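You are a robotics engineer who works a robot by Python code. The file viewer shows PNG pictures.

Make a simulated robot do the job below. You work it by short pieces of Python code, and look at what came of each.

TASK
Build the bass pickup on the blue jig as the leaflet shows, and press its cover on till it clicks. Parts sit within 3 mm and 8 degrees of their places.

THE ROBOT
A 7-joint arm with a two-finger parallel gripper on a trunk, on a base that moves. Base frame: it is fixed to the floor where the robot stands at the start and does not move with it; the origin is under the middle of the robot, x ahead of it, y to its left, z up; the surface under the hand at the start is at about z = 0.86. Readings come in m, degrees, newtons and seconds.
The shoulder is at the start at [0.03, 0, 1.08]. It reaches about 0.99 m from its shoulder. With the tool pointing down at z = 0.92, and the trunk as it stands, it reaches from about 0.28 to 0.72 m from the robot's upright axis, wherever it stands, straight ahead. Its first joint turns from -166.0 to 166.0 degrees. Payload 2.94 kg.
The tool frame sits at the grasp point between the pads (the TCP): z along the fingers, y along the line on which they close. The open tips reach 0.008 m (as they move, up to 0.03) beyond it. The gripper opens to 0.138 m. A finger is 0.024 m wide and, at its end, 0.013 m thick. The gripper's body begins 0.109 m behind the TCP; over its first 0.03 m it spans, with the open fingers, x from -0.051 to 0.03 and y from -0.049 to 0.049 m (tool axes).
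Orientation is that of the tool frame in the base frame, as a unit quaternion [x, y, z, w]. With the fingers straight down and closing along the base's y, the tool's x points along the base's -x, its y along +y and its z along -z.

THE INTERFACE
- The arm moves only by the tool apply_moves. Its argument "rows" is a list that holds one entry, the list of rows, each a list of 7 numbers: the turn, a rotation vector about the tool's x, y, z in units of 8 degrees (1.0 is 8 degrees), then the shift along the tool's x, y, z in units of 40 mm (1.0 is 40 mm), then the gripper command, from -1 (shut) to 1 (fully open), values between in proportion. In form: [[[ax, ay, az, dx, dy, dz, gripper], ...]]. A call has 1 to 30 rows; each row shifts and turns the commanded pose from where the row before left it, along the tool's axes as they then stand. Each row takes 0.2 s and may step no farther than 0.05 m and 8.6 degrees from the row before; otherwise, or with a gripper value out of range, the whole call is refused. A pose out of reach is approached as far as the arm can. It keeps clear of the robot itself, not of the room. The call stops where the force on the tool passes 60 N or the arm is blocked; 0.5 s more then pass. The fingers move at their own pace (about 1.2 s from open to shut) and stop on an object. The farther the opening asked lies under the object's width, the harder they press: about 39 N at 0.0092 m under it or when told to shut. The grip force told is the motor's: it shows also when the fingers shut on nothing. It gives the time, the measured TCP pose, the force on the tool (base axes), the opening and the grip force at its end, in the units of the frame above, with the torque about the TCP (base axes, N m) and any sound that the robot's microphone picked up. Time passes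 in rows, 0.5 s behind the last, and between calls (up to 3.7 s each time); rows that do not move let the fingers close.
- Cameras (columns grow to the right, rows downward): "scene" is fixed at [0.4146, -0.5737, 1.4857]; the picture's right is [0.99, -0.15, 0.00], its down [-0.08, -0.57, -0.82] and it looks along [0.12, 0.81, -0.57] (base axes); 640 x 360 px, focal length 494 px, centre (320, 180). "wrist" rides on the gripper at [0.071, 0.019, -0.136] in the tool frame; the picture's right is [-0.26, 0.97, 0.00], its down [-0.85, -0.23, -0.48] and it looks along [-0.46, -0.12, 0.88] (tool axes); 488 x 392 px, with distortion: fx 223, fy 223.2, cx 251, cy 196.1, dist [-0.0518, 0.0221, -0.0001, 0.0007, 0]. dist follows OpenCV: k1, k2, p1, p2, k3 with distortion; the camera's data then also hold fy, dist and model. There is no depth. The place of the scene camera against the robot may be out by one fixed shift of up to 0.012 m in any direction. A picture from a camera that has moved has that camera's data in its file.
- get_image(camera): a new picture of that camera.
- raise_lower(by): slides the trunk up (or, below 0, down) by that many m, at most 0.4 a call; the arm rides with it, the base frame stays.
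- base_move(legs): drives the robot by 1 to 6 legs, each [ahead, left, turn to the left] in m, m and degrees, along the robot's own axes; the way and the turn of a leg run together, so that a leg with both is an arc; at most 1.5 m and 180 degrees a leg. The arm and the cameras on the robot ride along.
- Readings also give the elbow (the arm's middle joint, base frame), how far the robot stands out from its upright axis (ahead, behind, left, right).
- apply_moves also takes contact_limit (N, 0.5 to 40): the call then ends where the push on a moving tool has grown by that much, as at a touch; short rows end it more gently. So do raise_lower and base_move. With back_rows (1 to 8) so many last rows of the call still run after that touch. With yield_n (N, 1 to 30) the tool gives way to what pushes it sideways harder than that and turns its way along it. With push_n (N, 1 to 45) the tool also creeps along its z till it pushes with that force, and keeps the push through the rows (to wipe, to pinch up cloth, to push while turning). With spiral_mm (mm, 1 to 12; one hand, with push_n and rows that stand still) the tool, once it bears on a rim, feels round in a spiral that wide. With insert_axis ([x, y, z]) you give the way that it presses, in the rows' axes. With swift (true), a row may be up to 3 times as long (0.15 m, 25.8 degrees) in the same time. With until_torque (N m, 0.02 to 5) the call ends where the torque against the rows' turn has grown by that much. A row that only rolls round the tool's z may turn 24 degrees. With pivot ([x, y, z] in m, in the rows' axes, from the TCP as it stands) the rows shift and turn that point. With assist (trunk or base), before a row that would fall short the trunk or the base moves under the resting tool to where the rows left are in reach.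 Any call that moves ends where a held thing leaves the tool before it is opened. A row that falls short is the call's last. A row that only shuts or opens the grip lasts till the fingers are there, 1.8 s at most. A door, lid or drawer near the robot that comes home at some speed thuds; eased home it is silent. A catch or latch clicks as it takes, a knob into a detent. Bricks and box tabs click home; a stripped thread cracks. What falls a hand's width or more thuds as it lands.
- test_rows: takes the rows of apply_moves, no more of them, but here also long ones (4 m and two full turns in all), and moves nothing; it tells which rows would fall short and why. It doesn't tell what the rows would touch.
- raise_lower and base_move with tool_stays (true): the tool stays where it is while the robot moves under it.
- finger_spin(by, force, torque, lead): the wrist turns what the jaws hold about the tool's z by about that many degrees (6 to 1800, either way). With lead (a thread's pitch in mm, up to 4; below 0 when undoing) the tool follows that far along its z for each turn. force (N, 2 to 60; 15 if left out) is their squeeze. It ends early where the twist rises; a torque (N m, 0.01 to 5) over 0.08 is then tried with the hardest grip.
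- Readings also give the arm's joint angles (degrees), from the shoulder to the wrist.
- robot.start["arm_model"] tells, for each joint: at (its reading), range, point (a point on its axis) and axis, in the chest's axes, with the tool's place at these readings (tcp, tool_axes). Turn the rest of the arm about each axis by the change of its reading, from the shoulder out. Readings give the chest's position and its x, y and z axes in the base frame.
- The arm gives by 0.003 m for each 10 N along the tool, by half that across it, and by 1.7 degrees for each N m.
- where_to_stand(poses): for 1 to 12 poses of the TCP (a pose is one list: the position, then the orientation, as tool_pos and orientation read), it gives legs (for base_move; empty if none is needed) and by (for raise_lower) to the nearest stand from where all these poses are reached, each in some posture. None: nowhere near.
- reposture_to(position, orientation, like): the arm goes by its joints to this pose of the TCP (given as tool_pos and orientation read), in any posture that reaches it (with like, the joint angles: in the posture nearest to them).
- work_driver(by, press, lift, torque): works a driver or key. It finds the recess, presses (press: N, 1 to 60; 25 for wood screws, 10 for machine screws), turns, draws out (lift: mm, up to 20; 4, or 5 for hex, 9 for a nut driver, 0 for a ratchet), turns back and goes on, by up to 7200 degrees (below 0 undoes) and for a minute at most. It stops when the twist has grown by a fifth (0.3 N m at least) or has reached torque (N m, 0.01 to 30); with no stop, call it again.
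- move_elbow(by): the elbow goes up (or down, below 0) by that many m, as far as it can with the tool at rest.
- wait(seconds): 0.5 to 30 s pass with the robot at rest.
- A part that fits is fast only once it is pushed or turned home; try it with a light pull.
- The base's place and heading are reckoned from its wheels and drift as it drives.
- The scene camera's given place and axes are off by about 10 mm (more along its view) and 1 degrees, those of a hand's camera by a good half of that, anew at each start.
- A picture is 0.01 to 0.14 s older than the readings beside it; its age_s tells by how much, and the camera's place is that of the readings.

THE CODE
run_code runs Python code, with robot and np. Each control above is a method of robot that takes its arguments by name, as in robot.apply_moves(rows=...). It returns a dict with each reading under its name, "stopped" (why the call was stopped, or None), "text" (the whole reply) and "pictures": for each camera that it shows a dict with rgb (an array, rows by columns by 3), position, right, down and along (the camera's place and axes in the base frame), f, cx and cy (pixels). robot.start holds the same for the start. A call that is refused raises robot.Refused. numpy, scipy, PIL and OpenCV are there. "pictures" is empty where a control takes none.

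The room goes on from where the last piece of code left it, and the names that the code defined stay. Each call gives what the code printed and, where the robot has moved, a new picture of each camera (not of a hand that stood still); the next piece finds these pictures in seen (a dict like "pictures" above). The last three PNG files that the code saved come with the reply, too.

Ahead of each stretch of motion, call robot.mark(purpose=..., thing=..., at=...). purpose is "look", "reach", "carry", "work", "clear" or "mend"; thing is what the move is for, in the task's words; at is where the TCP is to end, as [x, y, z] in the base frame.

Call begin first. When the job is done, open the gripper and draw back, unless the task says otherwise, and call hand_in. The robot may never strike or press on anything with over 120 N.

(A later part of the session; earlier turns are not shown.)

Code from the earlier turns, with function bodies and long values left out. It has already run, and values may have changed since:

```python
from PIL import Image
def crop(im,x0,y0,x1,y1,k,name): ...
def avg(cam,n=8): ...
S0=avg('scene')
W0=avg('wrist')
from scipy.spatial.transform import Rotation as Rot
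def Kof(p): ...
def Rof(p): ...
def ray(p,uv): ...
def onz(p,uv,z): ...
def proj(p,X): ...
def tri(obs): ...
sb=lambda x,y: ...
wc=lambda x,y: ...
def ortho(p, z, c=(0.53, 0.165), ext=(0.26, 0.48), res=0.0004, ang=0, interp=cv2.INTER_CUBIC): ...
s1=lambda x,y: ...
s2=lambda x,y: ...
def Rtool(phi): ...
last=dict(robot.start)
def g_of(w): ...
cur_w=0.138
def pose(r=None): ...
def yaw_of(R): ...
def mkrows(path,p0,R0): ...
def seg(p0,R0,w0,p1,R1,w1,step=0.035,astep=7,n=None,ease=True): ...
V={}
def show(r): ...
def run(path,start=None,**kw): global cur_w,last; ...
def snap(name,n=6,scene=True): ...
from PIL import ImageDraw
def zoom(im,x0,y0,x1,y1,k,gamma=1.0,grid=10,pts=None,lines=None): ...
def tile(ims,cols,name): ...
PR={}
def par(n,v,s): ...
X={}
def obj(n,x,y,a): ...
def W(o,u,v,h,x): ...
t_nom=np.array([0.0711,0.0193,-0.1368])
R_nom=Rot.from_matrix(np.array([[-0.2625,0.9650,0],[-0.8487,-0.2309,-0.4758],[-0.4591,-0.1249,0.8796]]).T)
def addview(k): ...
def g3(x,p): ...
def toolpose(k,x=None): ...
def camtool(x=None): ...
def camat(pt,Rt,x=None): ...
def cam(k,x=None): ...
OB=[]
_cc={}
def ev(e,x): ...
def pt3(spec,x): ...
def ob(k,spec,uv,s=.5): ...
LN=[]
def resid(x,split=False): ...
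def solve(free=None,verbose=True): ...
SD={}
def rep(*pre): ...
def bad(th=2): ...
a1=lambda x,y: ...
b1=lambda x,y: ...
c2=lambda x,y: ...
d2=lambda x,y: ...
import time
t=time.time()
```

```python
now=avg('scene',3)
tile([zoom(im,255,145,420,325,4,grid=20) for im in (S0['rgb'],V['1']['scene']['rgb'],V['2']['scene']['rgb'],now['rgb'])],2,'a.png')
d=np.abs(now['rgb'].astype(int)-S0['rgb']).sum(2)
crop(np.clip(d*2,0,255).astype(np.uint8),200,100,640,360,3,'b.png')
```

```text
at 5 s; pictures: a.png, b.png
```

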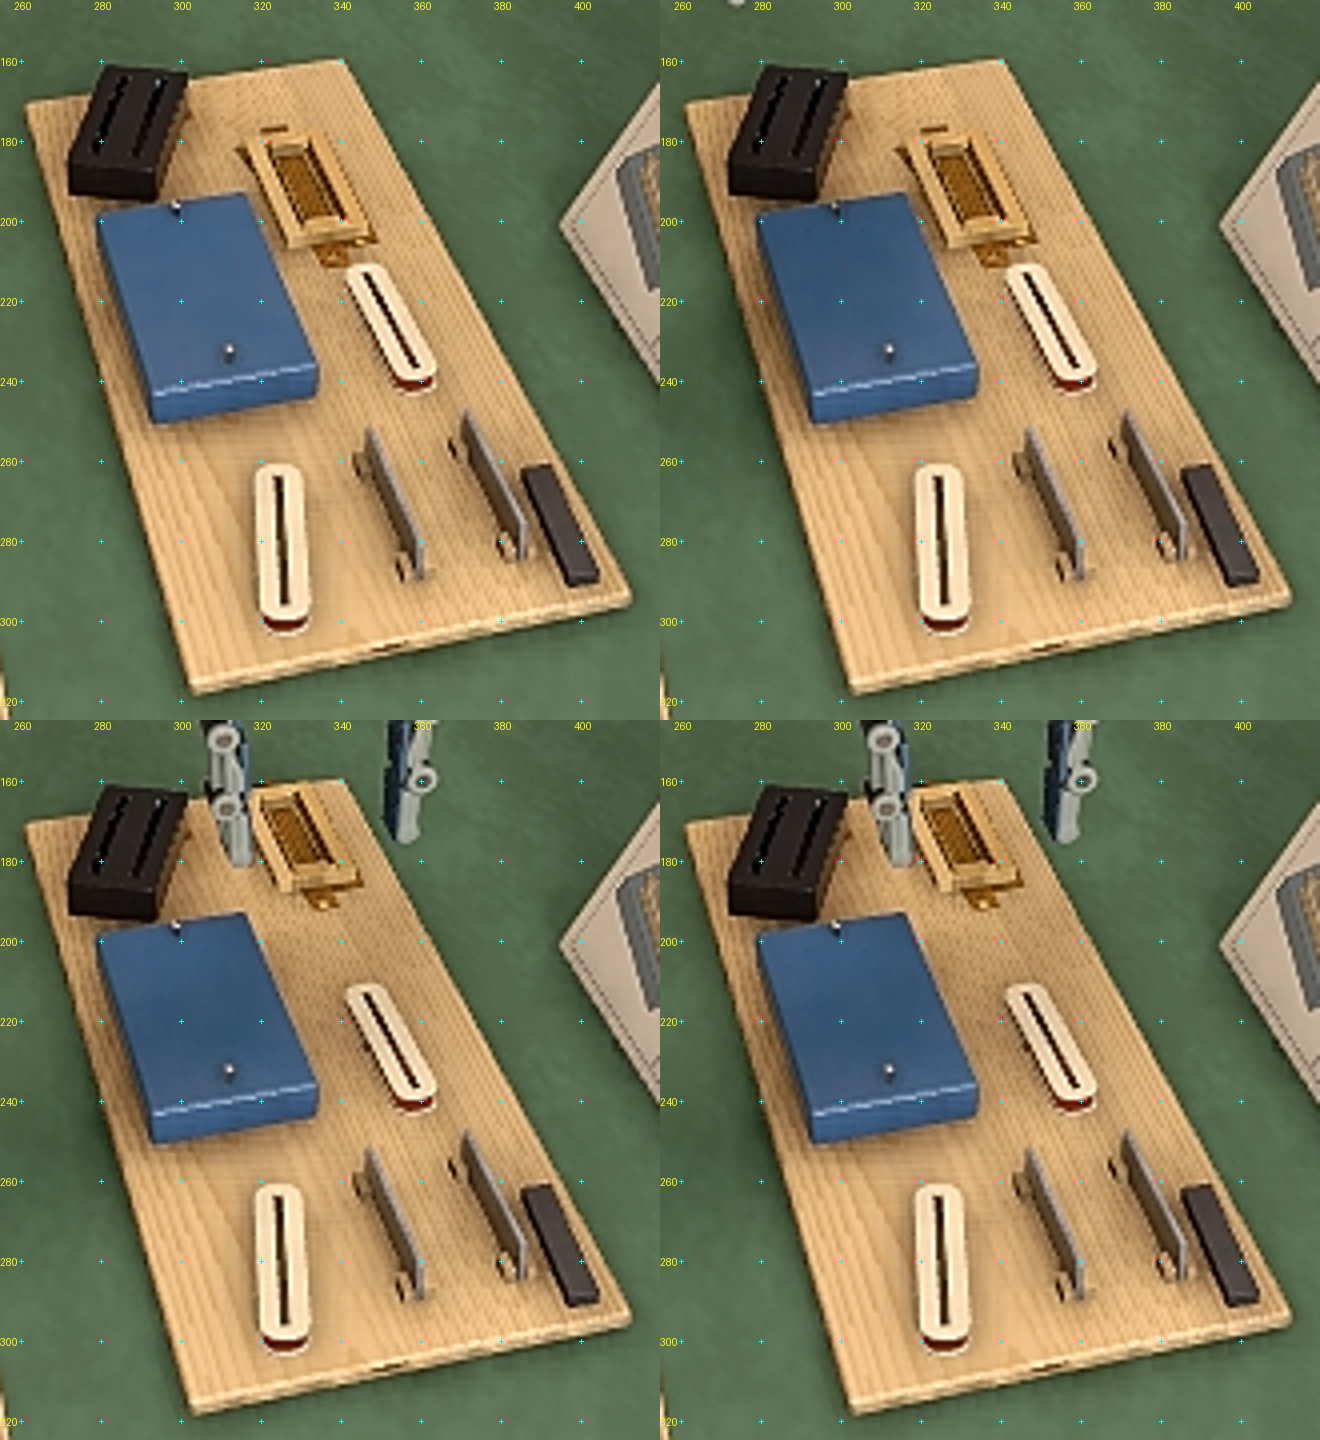

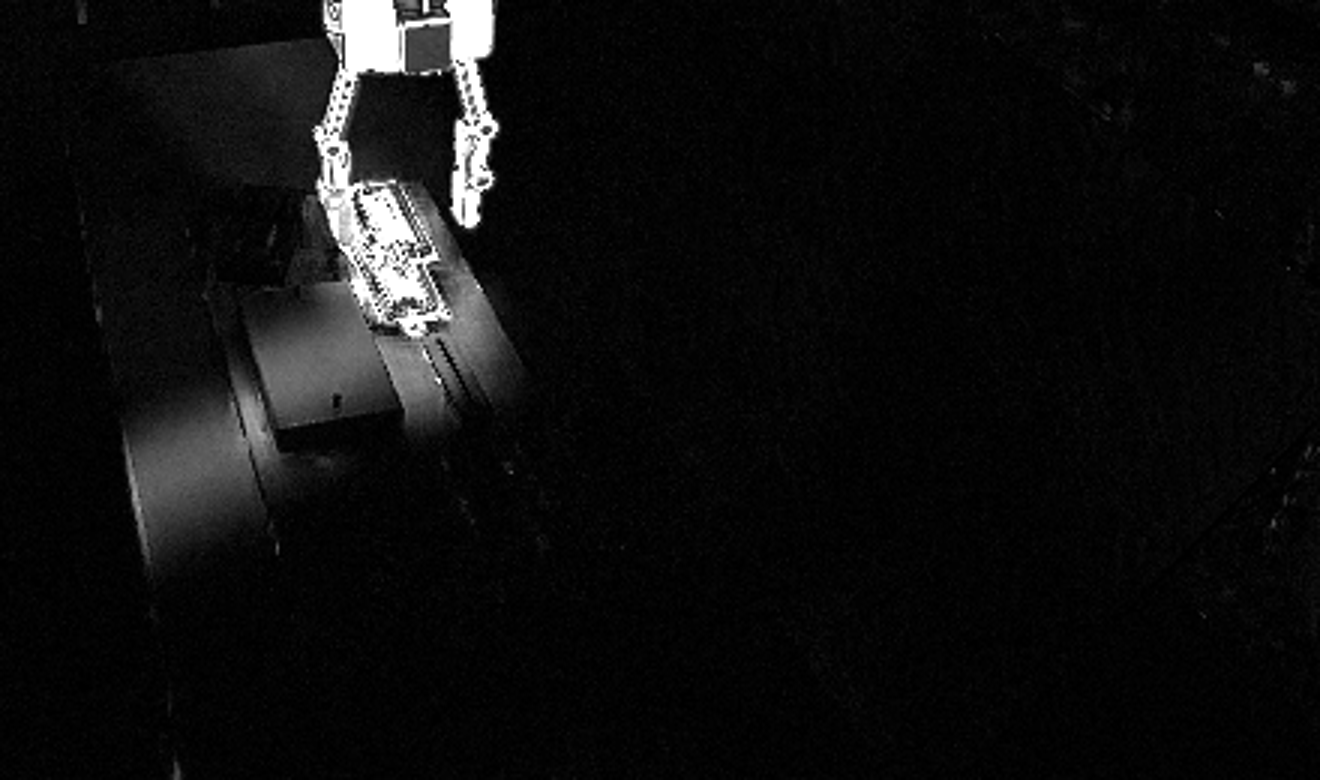

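```python
for n in PR: X[n]=PR[n][0]
obj('plate2',565,325,6)
OB=[(k,('plate2',)+sp[1:] if (k=='2' and sp[0]=='plate') else sp,uv,s) for k,sp,uv,s in OB]
e2=lambda x,y:(260+(x+.5)/7-.5,90+(y+.5)/7-.5)
ob('S',('plate2','-ow','-ol','fh'),e2(455,668),.7); ob('S',('plate2','ow','-ol','fh'),e2(588,645),.7); ob('S',('plate2','fw','-fl','pt'),e2(603,670),.7)
# fingertips in the scene picture, view 2
solve(); rep(); bad()
for k in '012':
    p,R=toolpose(k); print(k,p,yaw_of(R),np.degrees(R.as_matrix()[:2,2]))
```

```text
cost 151.55611021862308 n 282 it 5
he_tx=8.67±0.64; he_rx=-0.34±0.16; sc_tx=4.04±4.68; sc_rx=0.02±0.26; he_ty=3.39±0.62; he_ry=-0.38±0.17; sc_ty=-6.59±4.36; sc_ry=-0.67±0.26; he_tz=-9.30±1.06; he_rz=-0.03±0.13; sc_tz=6.08±5.53; sc_rz=0.04±0.28; board_x=527.46±0.80; board_y=164.93±1.08; board_a=6.50±0.18; jig_x=487.84±0.70; jig_y=160.92±0.98; jig_a=6.62±0.25; plate_x=553.38±0.73; plate_y=257.46±0.78; plate_a=6.44±0.28; cover_x=466.24±0.64; cover_y=313.77±0.66; cover_a=-16.89±0.24; bobA_x=576.24±0.81; bobA_y=138.00±1.11; bobA_a=8.14±0.43; bobB_x=503.53±1.06; bobB_y=3.37±1.68; bobB_a=-5.94±0.65; bl1_x=554.92±1.18; bl1_y=19.46±1.77; bl1_a=6.74±0.99; bl2_x=599.77±1.26; bl2_y=23.31±1.80; bl2_a=6.72±1.02; mag_x=624.34±1.28; mag_y=1.77±1.75; mag_a=3.50±0.81; zb=865.02±1.74; bw=94.19±0.54; bl=214.46±0.95; jw=38.75±0.32; jl=68.52±0.43; jh=23.34±0.80; pv=56.97±0.35; ph=8.69±0.75; pt=2.07±0.91; fw=25.84±0.28; fl=49.70±0.36; ew=7.22±0.22; el=63.98±0.40; ow=21.34±0.32; ol=45.40±0.40; fh=10.51±0.93; iw=12.44±0.31; il=37.42±0.37; mw=8.92±0.31; ml=33.65±0.37; su=10.87±0.15; sl=37.80±0.23; cw=23.78±0.31; cl=47.71±0.36; ch=22.64±0.87; bsl=37.49±0.33; bh=11.83±0.71; bll=36.20±0.61; blh=21.03±0.95; gw=6.33±0.40; gl=31.98±0.57; gh=7.00±0.89; fx=11.72±0.15; v0_tx=-0.02±0.57; v0_rx=-0.03±0.10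; v0_ty=-0.07±0.57; v0_ry=-0.01±0.10; v0_tz=0.17±0.58; v0_rz=-0.01±0.10; v1_tx=0.21±0.51; v1_rx=0.02±0.09; v1_ty=-0.28±0.49; v1_ry=-0.01±0.10; v1_tz=-0.52±0.51; v1_rz=-0.03±0.09; v2_tx=-0.17±0.55; v2_rx=0.00±0.10; v2_ty=0.38±0.51; v2_ry=0.02±0.11; v2_tz=0.30±0.53; v2_rz=-0.02±0.10; e0=8.13±0.69; hw0=68.84±0.32; e1=19.57±0.99; hw1=55.06±0.29; e2=27.22±1.04; hw2=37.53±0.26; plate2_x=558.06±0.66; plate2_y=323.76±0.71; plate2_a=7.00±0.21
2 ('plate2', '-ow', 'ol', 'fh')  [ -3.  -10.2]
2 ('plate2', 'ow', 'ol', 'fh')  [ -2.8 -10.8]
0 [0.3411 0.2656 1.2078] 89.95228153760557 [-0.0457 -0.0045]
1 [0.4801 0.2643 1.0405] 39.84796395983605 [-0.1298 -0.017 ]
2 [0.5607 0.2602 0.9405] 6.136484646463233 [0.292  0.3108]
at 5 s; pictures: none, as the robot has not moved
```

```python
OB=[o for o in OB if not (o[0]=='2' and o[1] in [('plate2','-ow','ol','fh'),('plate2','ow','ol','fh')])]
ob('2',('plate2','-ow','ol','fh'),c2(948,375),.7); ob('2',('plate2','ow','ol','fh'),c2(1302,247),.7)
solve(); rep('he','zb','plate2','fh','ow','ol')
def hold(path,n=2): return path+[path[-1]]*n
st=toolpose('2')
robot.mark(purpose='reach',thing='brass base plate',at=[0.558,0.324,0.899])
tg=np.array([X['plate2_x']/1e3,X['plate2_y']/1e3,0.918])
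r=run(hold(seg(*st,0.075,tg,Rtool(X['plate2_a']),0.062,step=0.02)),start=st)
w=snap('3'); addview('3'); p,R=toolpose('3'); print(tg,p,yaw_of(R),np.degrees(R.as_matrix()[:2,2]))
def outline(o,w_,l_,h):
    return [(o,a+w_,b+l_,h) for a,b in [('-',''),('',''),('','-'),('-','-'),('-','')]]
def pl(k,specs,c=(255,0,0),x=None):
    C=cam(k,x); x=x or X
    P3=[pt3(s,x) for s in specs]
    Q=np.concatenate([np.linspace(a,b,6) for a,b in zip(P3[:-1],P3[1:])])
    return (proj(C,Q),c)
def platelines(k,o):
    return [pl(k,outline(o,'fw','fl','pt')),pl(k,outline(o,'ow','ol','fh')),pl(k,outline(o,'ew','el','pt')),pl(k,outline(o,'iw','il','fh'))]
zoom(w['rgb'],140,60,350,260,7,.8,lines=platelines('3','plate2')).save('a.png')
```

```text
cost 67.87617889078986 n 282 it 2
he_tx=8.63±0.64; he_rx=-0.33±0.16; he_ty=3.40±0.62; he_ry=-0.39±0.17; he_tz=-9.30±1.06; he_rz=-0.03±0.13; zb=865.00±1.73; ow=21.39±0.28; ol=45.74±0.33; fh=10.67±0.92; plate2_x=558.03±0.66; plate2_y=323.83±0.71; plate2_a=7.01±0.21
pos [0.5598 0.326  0.917 ] yaw 6.97 tilt [-0.07 -0.25] F [0.6, 0.4, 0.4] M [0.0, 0.0, 0.0] w 0.0614 gf 0.1 stop None []
[0.558  0.3238 0.918 ] [0.5602 0.3264 0.9177] 7.175027676082152 [-0.0206 -0.2226]
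at 7 s; pictures: scene, wrist, a.png
```

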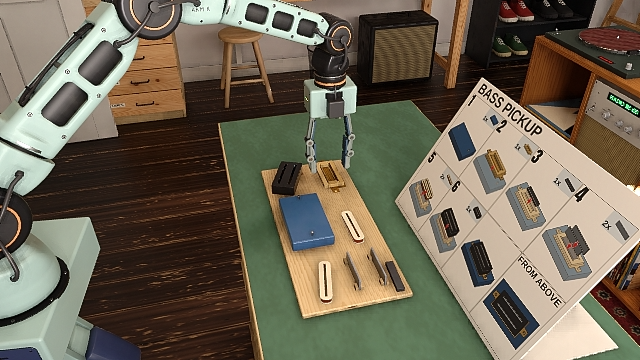

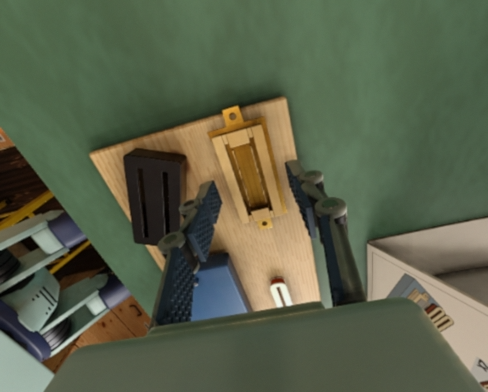

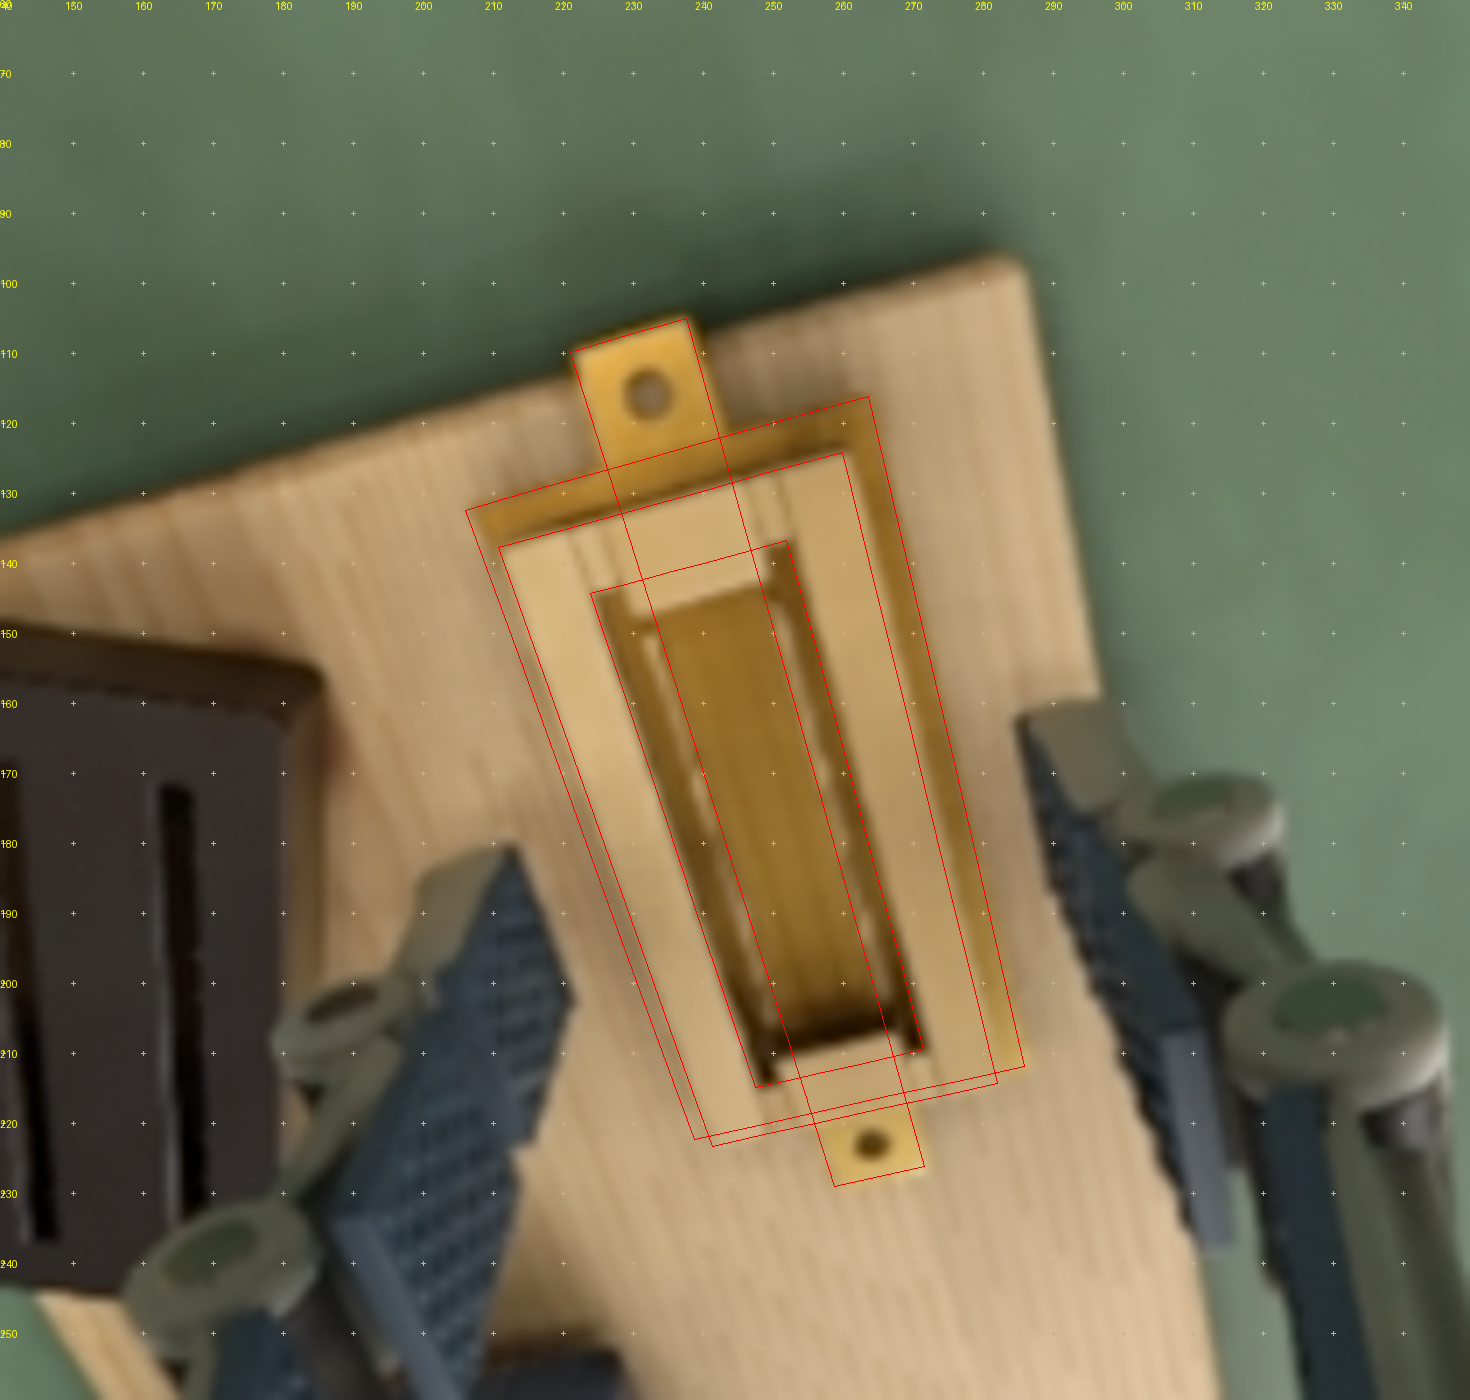

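```python
def comp(c,s,t):
    d=s[1].inv().apply(t[0]-s[0]); return (c[0]+c[1].apply(d), c[1]*(s[1].inv()*t[1]))
def ps(P): return f"{(P[0]*1000).round(1)} yaw {yaw_of(P[1]):.2f} tilt {np.degrees(P[1].as_matrix()[:2,2]).round(2)}"
c=(np.array([0.3415,0.2659,1.207]),Rtool(90))
c=comp(c,pose(robot.start),(np.array([0.48,0.264,1.04]),Rtool(40))); print(ps(c),'|',ps(toolpose('1')))
c=comp(c,(V['1']['tp'],V['1']['tR']),(np.array([0.56,0.263,0.94]),Rtool(6))); print(ps(c),'|',ps(toolpose('2')))
c=comp(c,st,(tg,Rtool(X['plate2_a']))); print(ps(c),'|',ps(toolpose('3')))
print(last['text'])
z3=lambda x,y:(140+(x+.5)/7-.5,60+(y+.5)/7-.5)
for spec,uv,s in [(('plate2',0,'pv','pt'),z3(648,394),.3),(('plate2',0,'-pv','pt'),z3(871,1144),.3),(('plate2','-ew','el','pt'),z3(568,350),.5),(('plate2','ew','el','pt'),z3(692,313),.5),(('plate2','-fw','fl','pt'),z3(466,509),.5),(('plate2','fw','fl','pt'),z3(872,394),.5),
 (('plate2','-ow','ol','fh'),z3(499,547),.6),(('plate2','ow','ol','fh'),z3(845,452),.6),(('plate2','-iw','il','fh'),z3(592,594),.5),(('plate2','iw','il','fh'),z3(789,541),.5),(('plate2','-iw','-il','fh'),z3(757,1090),.5),(('plate2','iw','-il','fh'),z3(928,1052),.5),
 (('plate2','-mw','ml','fh'),z3(631,621),.5),(('plate2','mw','ml','fh'),z3(772,581),.5),(('plate2','-mw','-ml','fh'),z3(775,1062),.5),(('plate2','mw','-ml','fh'),z3(899,1031),.5),
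 (('cover','su','sl','ch'),z3(176,785),.5),(('cover','-su','-sl','ch'),z3(46,1241),.5),(('board','bw','bl',0),z3(1022,249),1)]: ob('3',spec,uv,s)
par('e3',28,10);par('hw3',31,.4)
for (sx,sy),uv in zip([('','-'),('-','-'),('','')],[z3(513,843),z3(578,1000),z3(1014,716)]): ob('T',('tool',sx+'fx',sy+'hw3','e3'),uv,.6)
solve(); rep('he','zb','plate2','fh','ow','ol','e','hw','v3','pt','pv'); bad()
```

```text
[ 480.6  264.1 1039.7] yaw 39.89 tilt [0. 0.] | [ 480.1  264.3 1040.5] yaw 39.85 tilt [-0.13 -0.02]
[560.9 263.  939.4] yaw 5.94 tilt [0.2  0.16] | [560.7 260.2 940.4] yaw 6.13 tilt [0.29 0.31]
[558.4 326.6 916.8] yaw 6.82 tilt [-0.09 -0.15] | [560.2 326.4 917.7] yaw 7.18 tilt [-0.02 -0.22]
time_s: 7.3
tool_pos: [0.5598, 0.326, 0.917]
orientation: [0.663, 0.749, -0.002, 0.001]
force: [0.6, 0.4, 0.4]
mean force: [0.28, 0.42, 0.06]
moment: [0.0, 0.0, 0.0]
gripper_width: 0.0614
gripper_force: 0.1
joint angles: [-38.0, 47.8, -11.5, 66.2, 9.1, 66.9, 109.6]
elbow: [0.2616, 0.1722, 1.2958]
joints allow a turn about the tool's z of: [70.0, -310.0]
trunk travel left (down, up): [-0.3, 0.154]
robot x, y, heading: [0.0013, -0.0003, 0.2]
stands out: [0.613, 0.283, 0.426, 0.283]
chest position: [0.0001, 0.0005, 1.0788]
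chest axes: [[1.0, 0.0, 0.0], [0.0, 1.0, 0.0], [0.0, 0.0, 1.0]]
cost 78.0387351519485 n 326 it 2
he_tx=8.58±0.61; he_rx=-0.31±0.15; he_ty=3.21±0.58; he_ry=-0.35±0.17; he_tz=-9.25±1.04; he_rz=-0.02±0.13; zb=864.95±1.55; pv=56.91±0.28; pt=2.46±0.81; ew=7.38±0.18; el=64.01±0.33; ow=21.38±0.23; ol=45.74±0.28; fh=11.18±0.82; e0=8.13±0.69; hw0=68.81±0.32; e1=19.57±0.99; hw1=55.03±0.29; e2=27.21±1.04; hw2=37.51±0.26; plate2_x=558.13±0.49; plate2_y=323.89±0.59; plate2_a=7.04±0.18; v3_tx=-0.16±0.47; v3_rx=0.01±0.11; v3_ty=-0.12±0.48; v3_ry=0.02±0.11; v3_tz=-0.36±0.48; v3_rz=-0.03±0.10; e3=28.21±1.11; hw3=31.07±0.27
at 7 s; pictures: none, as the robot has not moved
```

```python
st=toolpose('3')
tg=np.array([X['plate2_x']/1e3,X['plate2_y']/1e3,0.899]); Rg=Rtool(X['plate2_a'])
r=run(hold(seg(*st,0.062,tg,Rg,0.055,step=0.008)),start=st)
w=snap('4'); addview('4'); print(tg,ps(toolpose('4')))
tile([zoom(w['rgb'],170,70,330,260,5,.8,lines=platelines('4','plate2')),zoom(w['scene']['rgb'],295,130,365,200,12,.8)],2,'a.png')
```

```text
pos [0.5571 0.3217 0.8999] yaw 6.65 tilt [ 0.09 -0.24] F [0.0, 0.3, -0.5] M [0.0, -0.01, 0.04] w 0.0552 gf 0.1 stop None []
[0.5581 0.3239 0.899 ] [557.4 323.1 899.4] yaw 6.70 tilt [ 0.01 -0.2 ]
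at 9 s; pictures: scene, wrist, a.png
```

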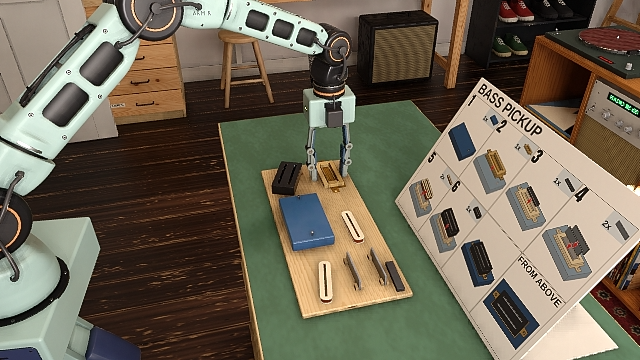

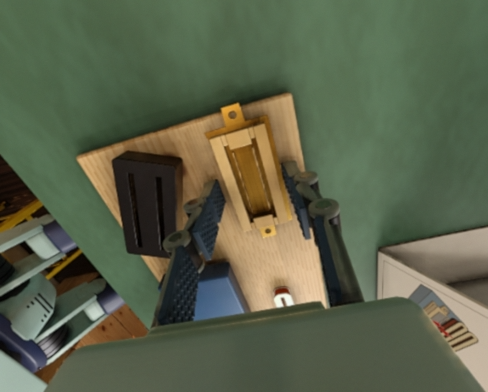

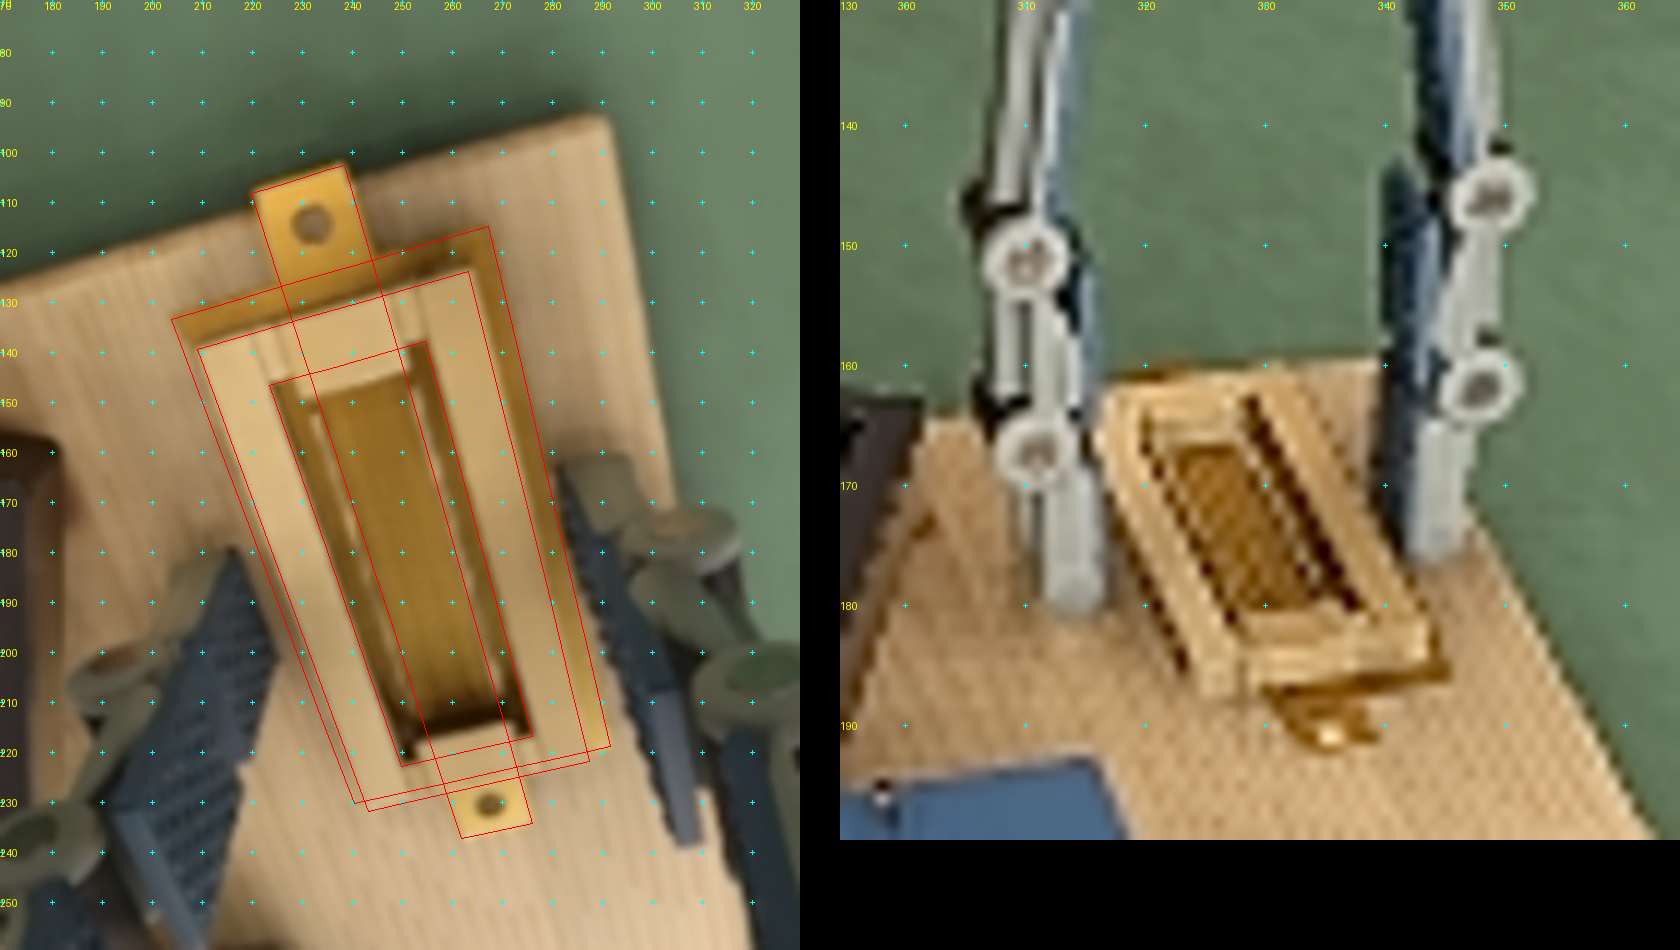

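```python
p,R=toolpose('4')
print(proj(cam('S'),[p+R.apply([-.012,s*.034,.029]) for s in (-1,1)]))
def grip(w,n=3):
    global last,cur_w
    r=robot.apply_moves(rows=[[[0,0,0,0,0,0,g_of(w)]]*n]); last=r; cur_w=w; show(r); return r
r=grip(0.035)
w=snap('5'); addview('5'); print(ps(toolpose('5')))
tile([zoom(w['rgb'],170,70,330,260,5,.8,lines=platelines('5','plate2')),zoom(w['scene']['rgb'],295,130,365,200,12,.8)],2,'a.png')
```

```text
[[314.4839 179.6075]
 [344.0787 175.066 ]]
pos [0.5566 0.3228 0.9013] yaw 6.65 tilt [0.15 0.17] F [-0.5, -0.5, 2.7] M [0.17, -0.03, 0.02] w 0.044 gf 34.1 stop None []
[557.2 323.6 900.6] yaw 6.64 tilt [0.05 0.21]
at 10 s; pictures: scene, wrist, a.png
```

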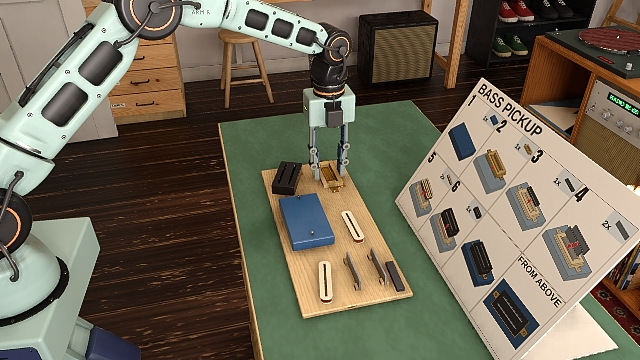

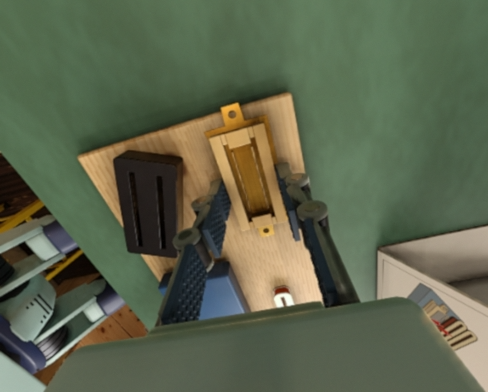

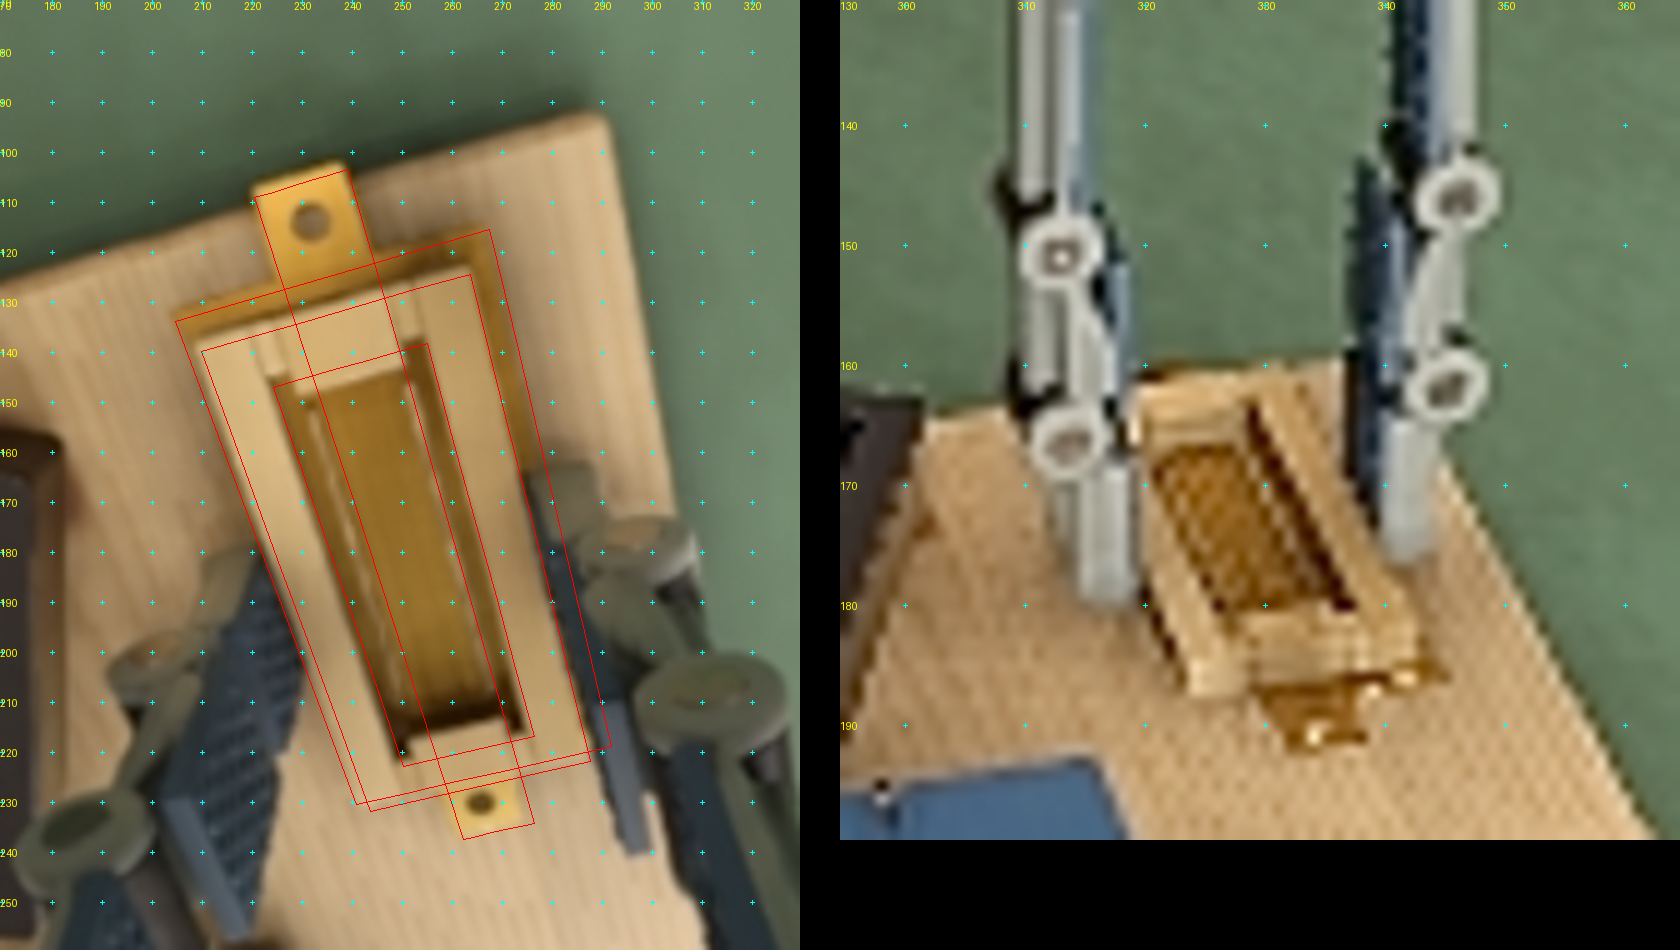

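```python
from scipy.interpolate import CubicSpline, PchipInterpolator
def curve(st,pts,R1,w0,w1,step=0.025,turn=(0.15,0.85),wr=(0.15,0.8)):
    # rounded path through corner points (corners cut with quadratic blends), eased in time
    P=[st[0]]+[np.array(q,float) for q in pts]; D=[P[0]]
    for i in range(1,len(P)-1):
        a,b,c=P[i-1:i+2]; r=min(0.5*np.linalg.norm(a-b),0.5*np.linalg.norm(c-b),0.03)
        A=b+(a-b)/np.linalg.norm(a-b)*r; C=b+(c-b)/np.linalg.norm(c-b)*r
        D+=[(1-t)**2*A+2*t*(1-t)*b+t*t*C for t in np.linspace(0,1,9)]
    D=np.array(D+[P[-1]]); s=np.r_[0,np.cumsum(np.linalg.norm(np.diff(D,axis=0),axis=1)+1e-9)]
    rv=(st[1].inv()*R1).as_rotvec()
    n=max(int(np.ceil(1.4*s[-1]/step)),int(np.ceil(np.degrees(np.linalg.norm(rv))/3.5)),2); out=[]
    for i in range(1,n+1):
        t=i/n; t=0.25*t+0.75*(3*t*t-2*t**3)
        q=np.array([np.interp(t*s[-1],s,D[:,j]) for j in range(3)])
        f=lambda ab:float(np.clip((t-ab[0])/(ab[1]-ab[0]),0,1))
        out.append((q,st[1]*Rot.from_rotvec(rv*f(turn)),w0+(w1-w0)*f(wr)))
    return out
st=toolpose('5')
tg=np.array([X['jig_x']/1e3,X['jig_y']/1e3,0.900+0.0233+0.020])
robot.mark(purpose='carry',thing='brass base plate',at=[0.488,0.161,0.923])
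r=run(hold(curve(st,[st[0]+[0,0,0.055],tg+[0,0,0.012],tg],Rtool(X['jig_a']),0.035,0.035)),start=st)
w=snap('6'); addview('6'); print(tg,ps(toolpose('6')))
def jiglines(k): return [pl(k,outline('jig','jw','jl','jh'),(255,255,0))]+[pl(k,[('jig',0,s+'pv','jh'),('jig',0,s+'pv','jh+ph')],(255,0,0)) for s in ('','-')]
zoom(w['rgb'],160,70,330,260,8,.8,lines=jiglines('6')).save('a.png'); zoom(w['scene']['rgb'],270,160,345,255,12,.8,lines=jiglines('S')).save('b.png')
```

```text
pos [0.4887 0.1596 0.9448] yaw 6.65 tilt [-0.31 -0.18] F [-0.3, 0.0, -1.0] M [0.01, -0.03, -0.01] w 0.044 gf 33.8 stop None []
[0.488  0.1611 0.9433] [488.2 161.5 943.1] yaw 6.72 tilt [-0.29 -0.16]
at 13 s; pictures: scene, wrist, a.png, b.png
```

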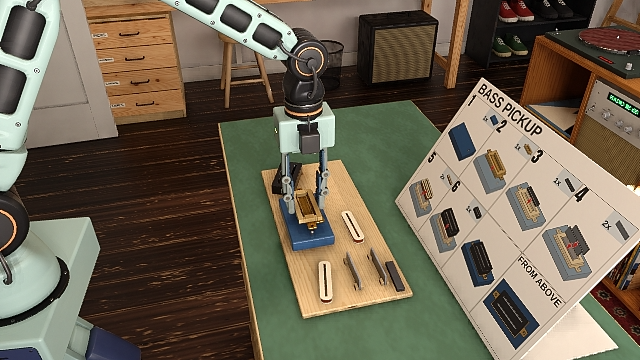

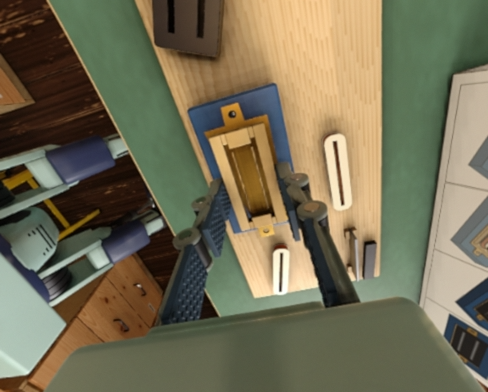

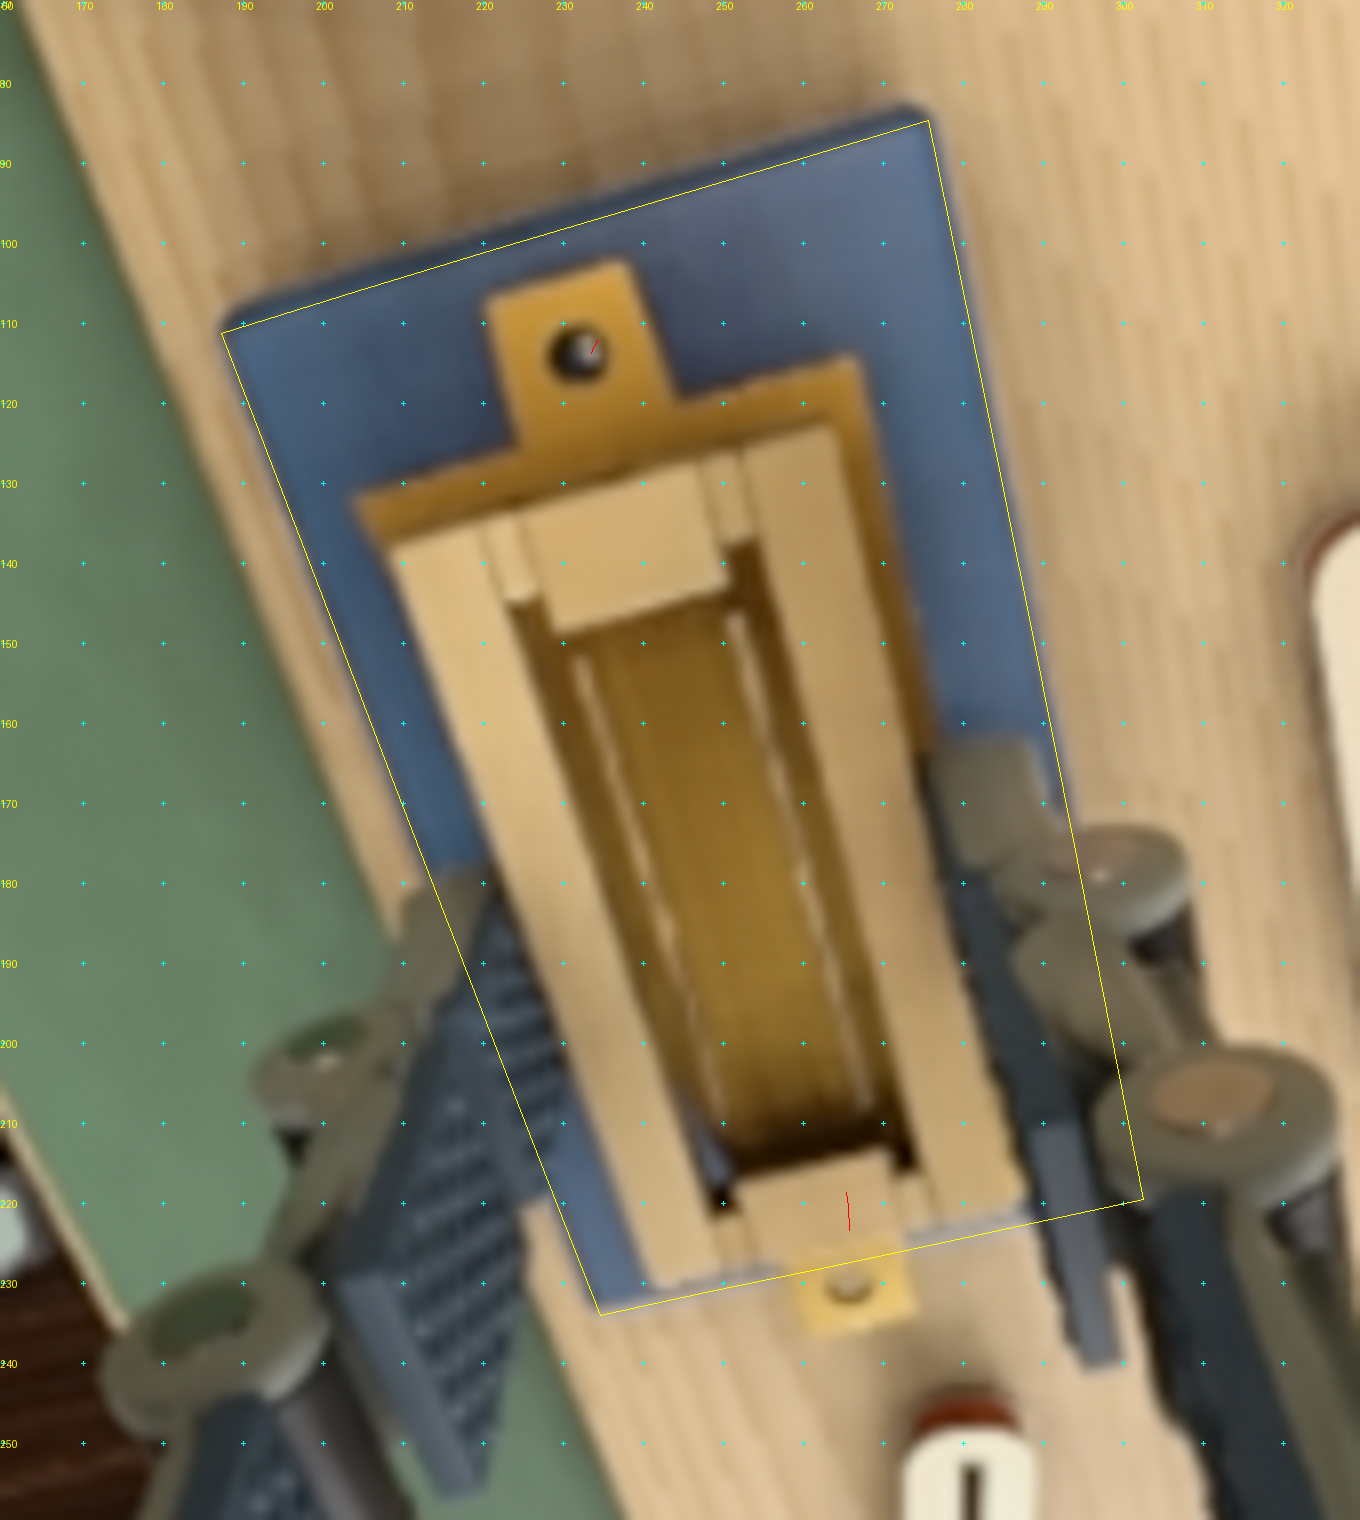

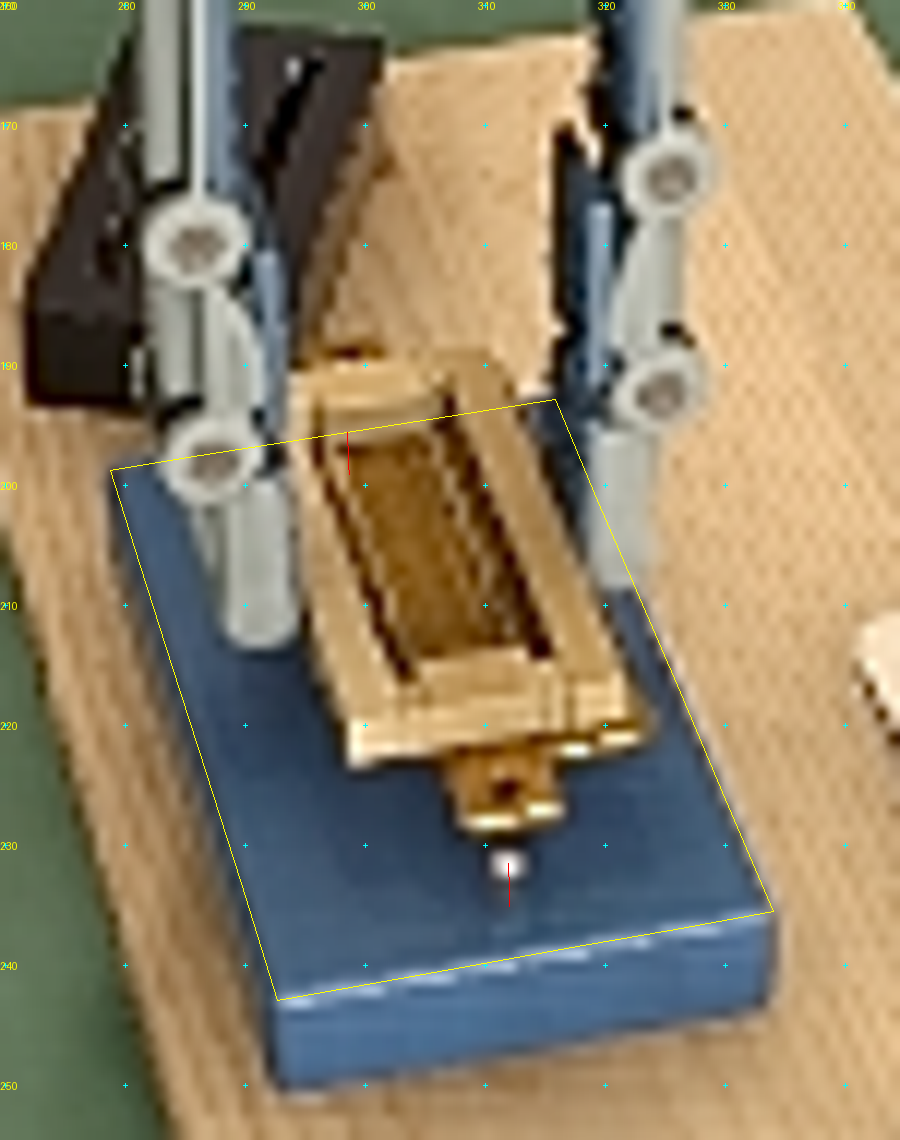

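```python
def held(n,tz,sz=2,sr=(0.7,1,1.5)):
    par(n+'_tx',0,5);par(n+'_ty',0,1.5);par(n+'_tz',tz,sz)
    for a,s in zip('xyz',sr): par(n+'_r'+a,0,s)
held('hp',35.5,1.5)
z6=lambda x,y:(160+(x+.5)/8-.5,70+(y+.5)/8-.5)
H='held:hp'
for spec,uv,s in [((H,0,'pv','pt'),z6(578,353),.3),((H,0,'-pv','pt'),z6(849,1284),.3),((H,'-ew','el','pt'),z6(484,298),.5),((H,'ew','el','pt'),z6(626,256),.5),((H,'-ew','-el','pt'),z6(813,1339),.5),((H,'ew','-el','pt'),z6(918,1313),.5),
 ((H,'-fw','fl','pt'),z6(351,495),.5),((H,'fw','fl','pt'),z6(859,353),.5),((H,'-ow','ol','fh'),z6(388,550),.5),((H,'ow','ol','fh'),z6(834,422),.5),((H,'-ow','-ol','fh'),z6(650,1292),.5),
 ((H,'-iw','il','fh'),z6(505,607),.5),((H,'iw','il','fh'),z6(757,537),.5),((H,'-iw','-il','fh'),z6(711,1220),.5),((H,'iw','-il','fh'),z6(919,1171),.5),
 ((H,'-mw','ml','fh'),z6(555,635),.5),((H,'mw','ml','fh'),z6(733,586),.5),((H,'-mw','-ml','fh'),z6(732,1184),.5),((H,'mw','-ml','fh'),z6(888,1146),.5)]: ob('T',spec,uv,s)
ob('6',('jig',0,'pv','jh+ph'),z6(590,350),.5); ob('6',('jig','-jw','-jl','jh'),z6(598,1311),.5); ob('6',('jig','-jw','jl','jh'),z6(217,328),.8); ob('6',('jig','jw','jl','jh'),z6(935,116),.8)
def slot(k,o): return pl(k,[(o,0,'bsl','bh'),(o,0,'-bsl','bh')])
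def blade(k,o): return pl(k,[(o,0,'bll',0),(o,0,'bll','blh'),(o,0,'-bll','blh'),(o,0,'-bll',0)])
zoom(w['rgb'],245,120,395,305,8,.9,lines=[slot('6','bobA'),slot('6','bobB'),blade('6','bl1'),blade('6','bl2'),pl('6',outline('mag','gw','gl','gh')),pl('6',outline('board','bw','bl',0))]).save('a.png')
zoom(w['rgb'],140,0,240,70,8,.6,lines=[pl('6',outline('cover','su','sl','ch')),pl('6',outline('cover','cw','cl','ch'))]).save('b.png')
```

```text
at 13 s; pictures: a.png, b.png
```

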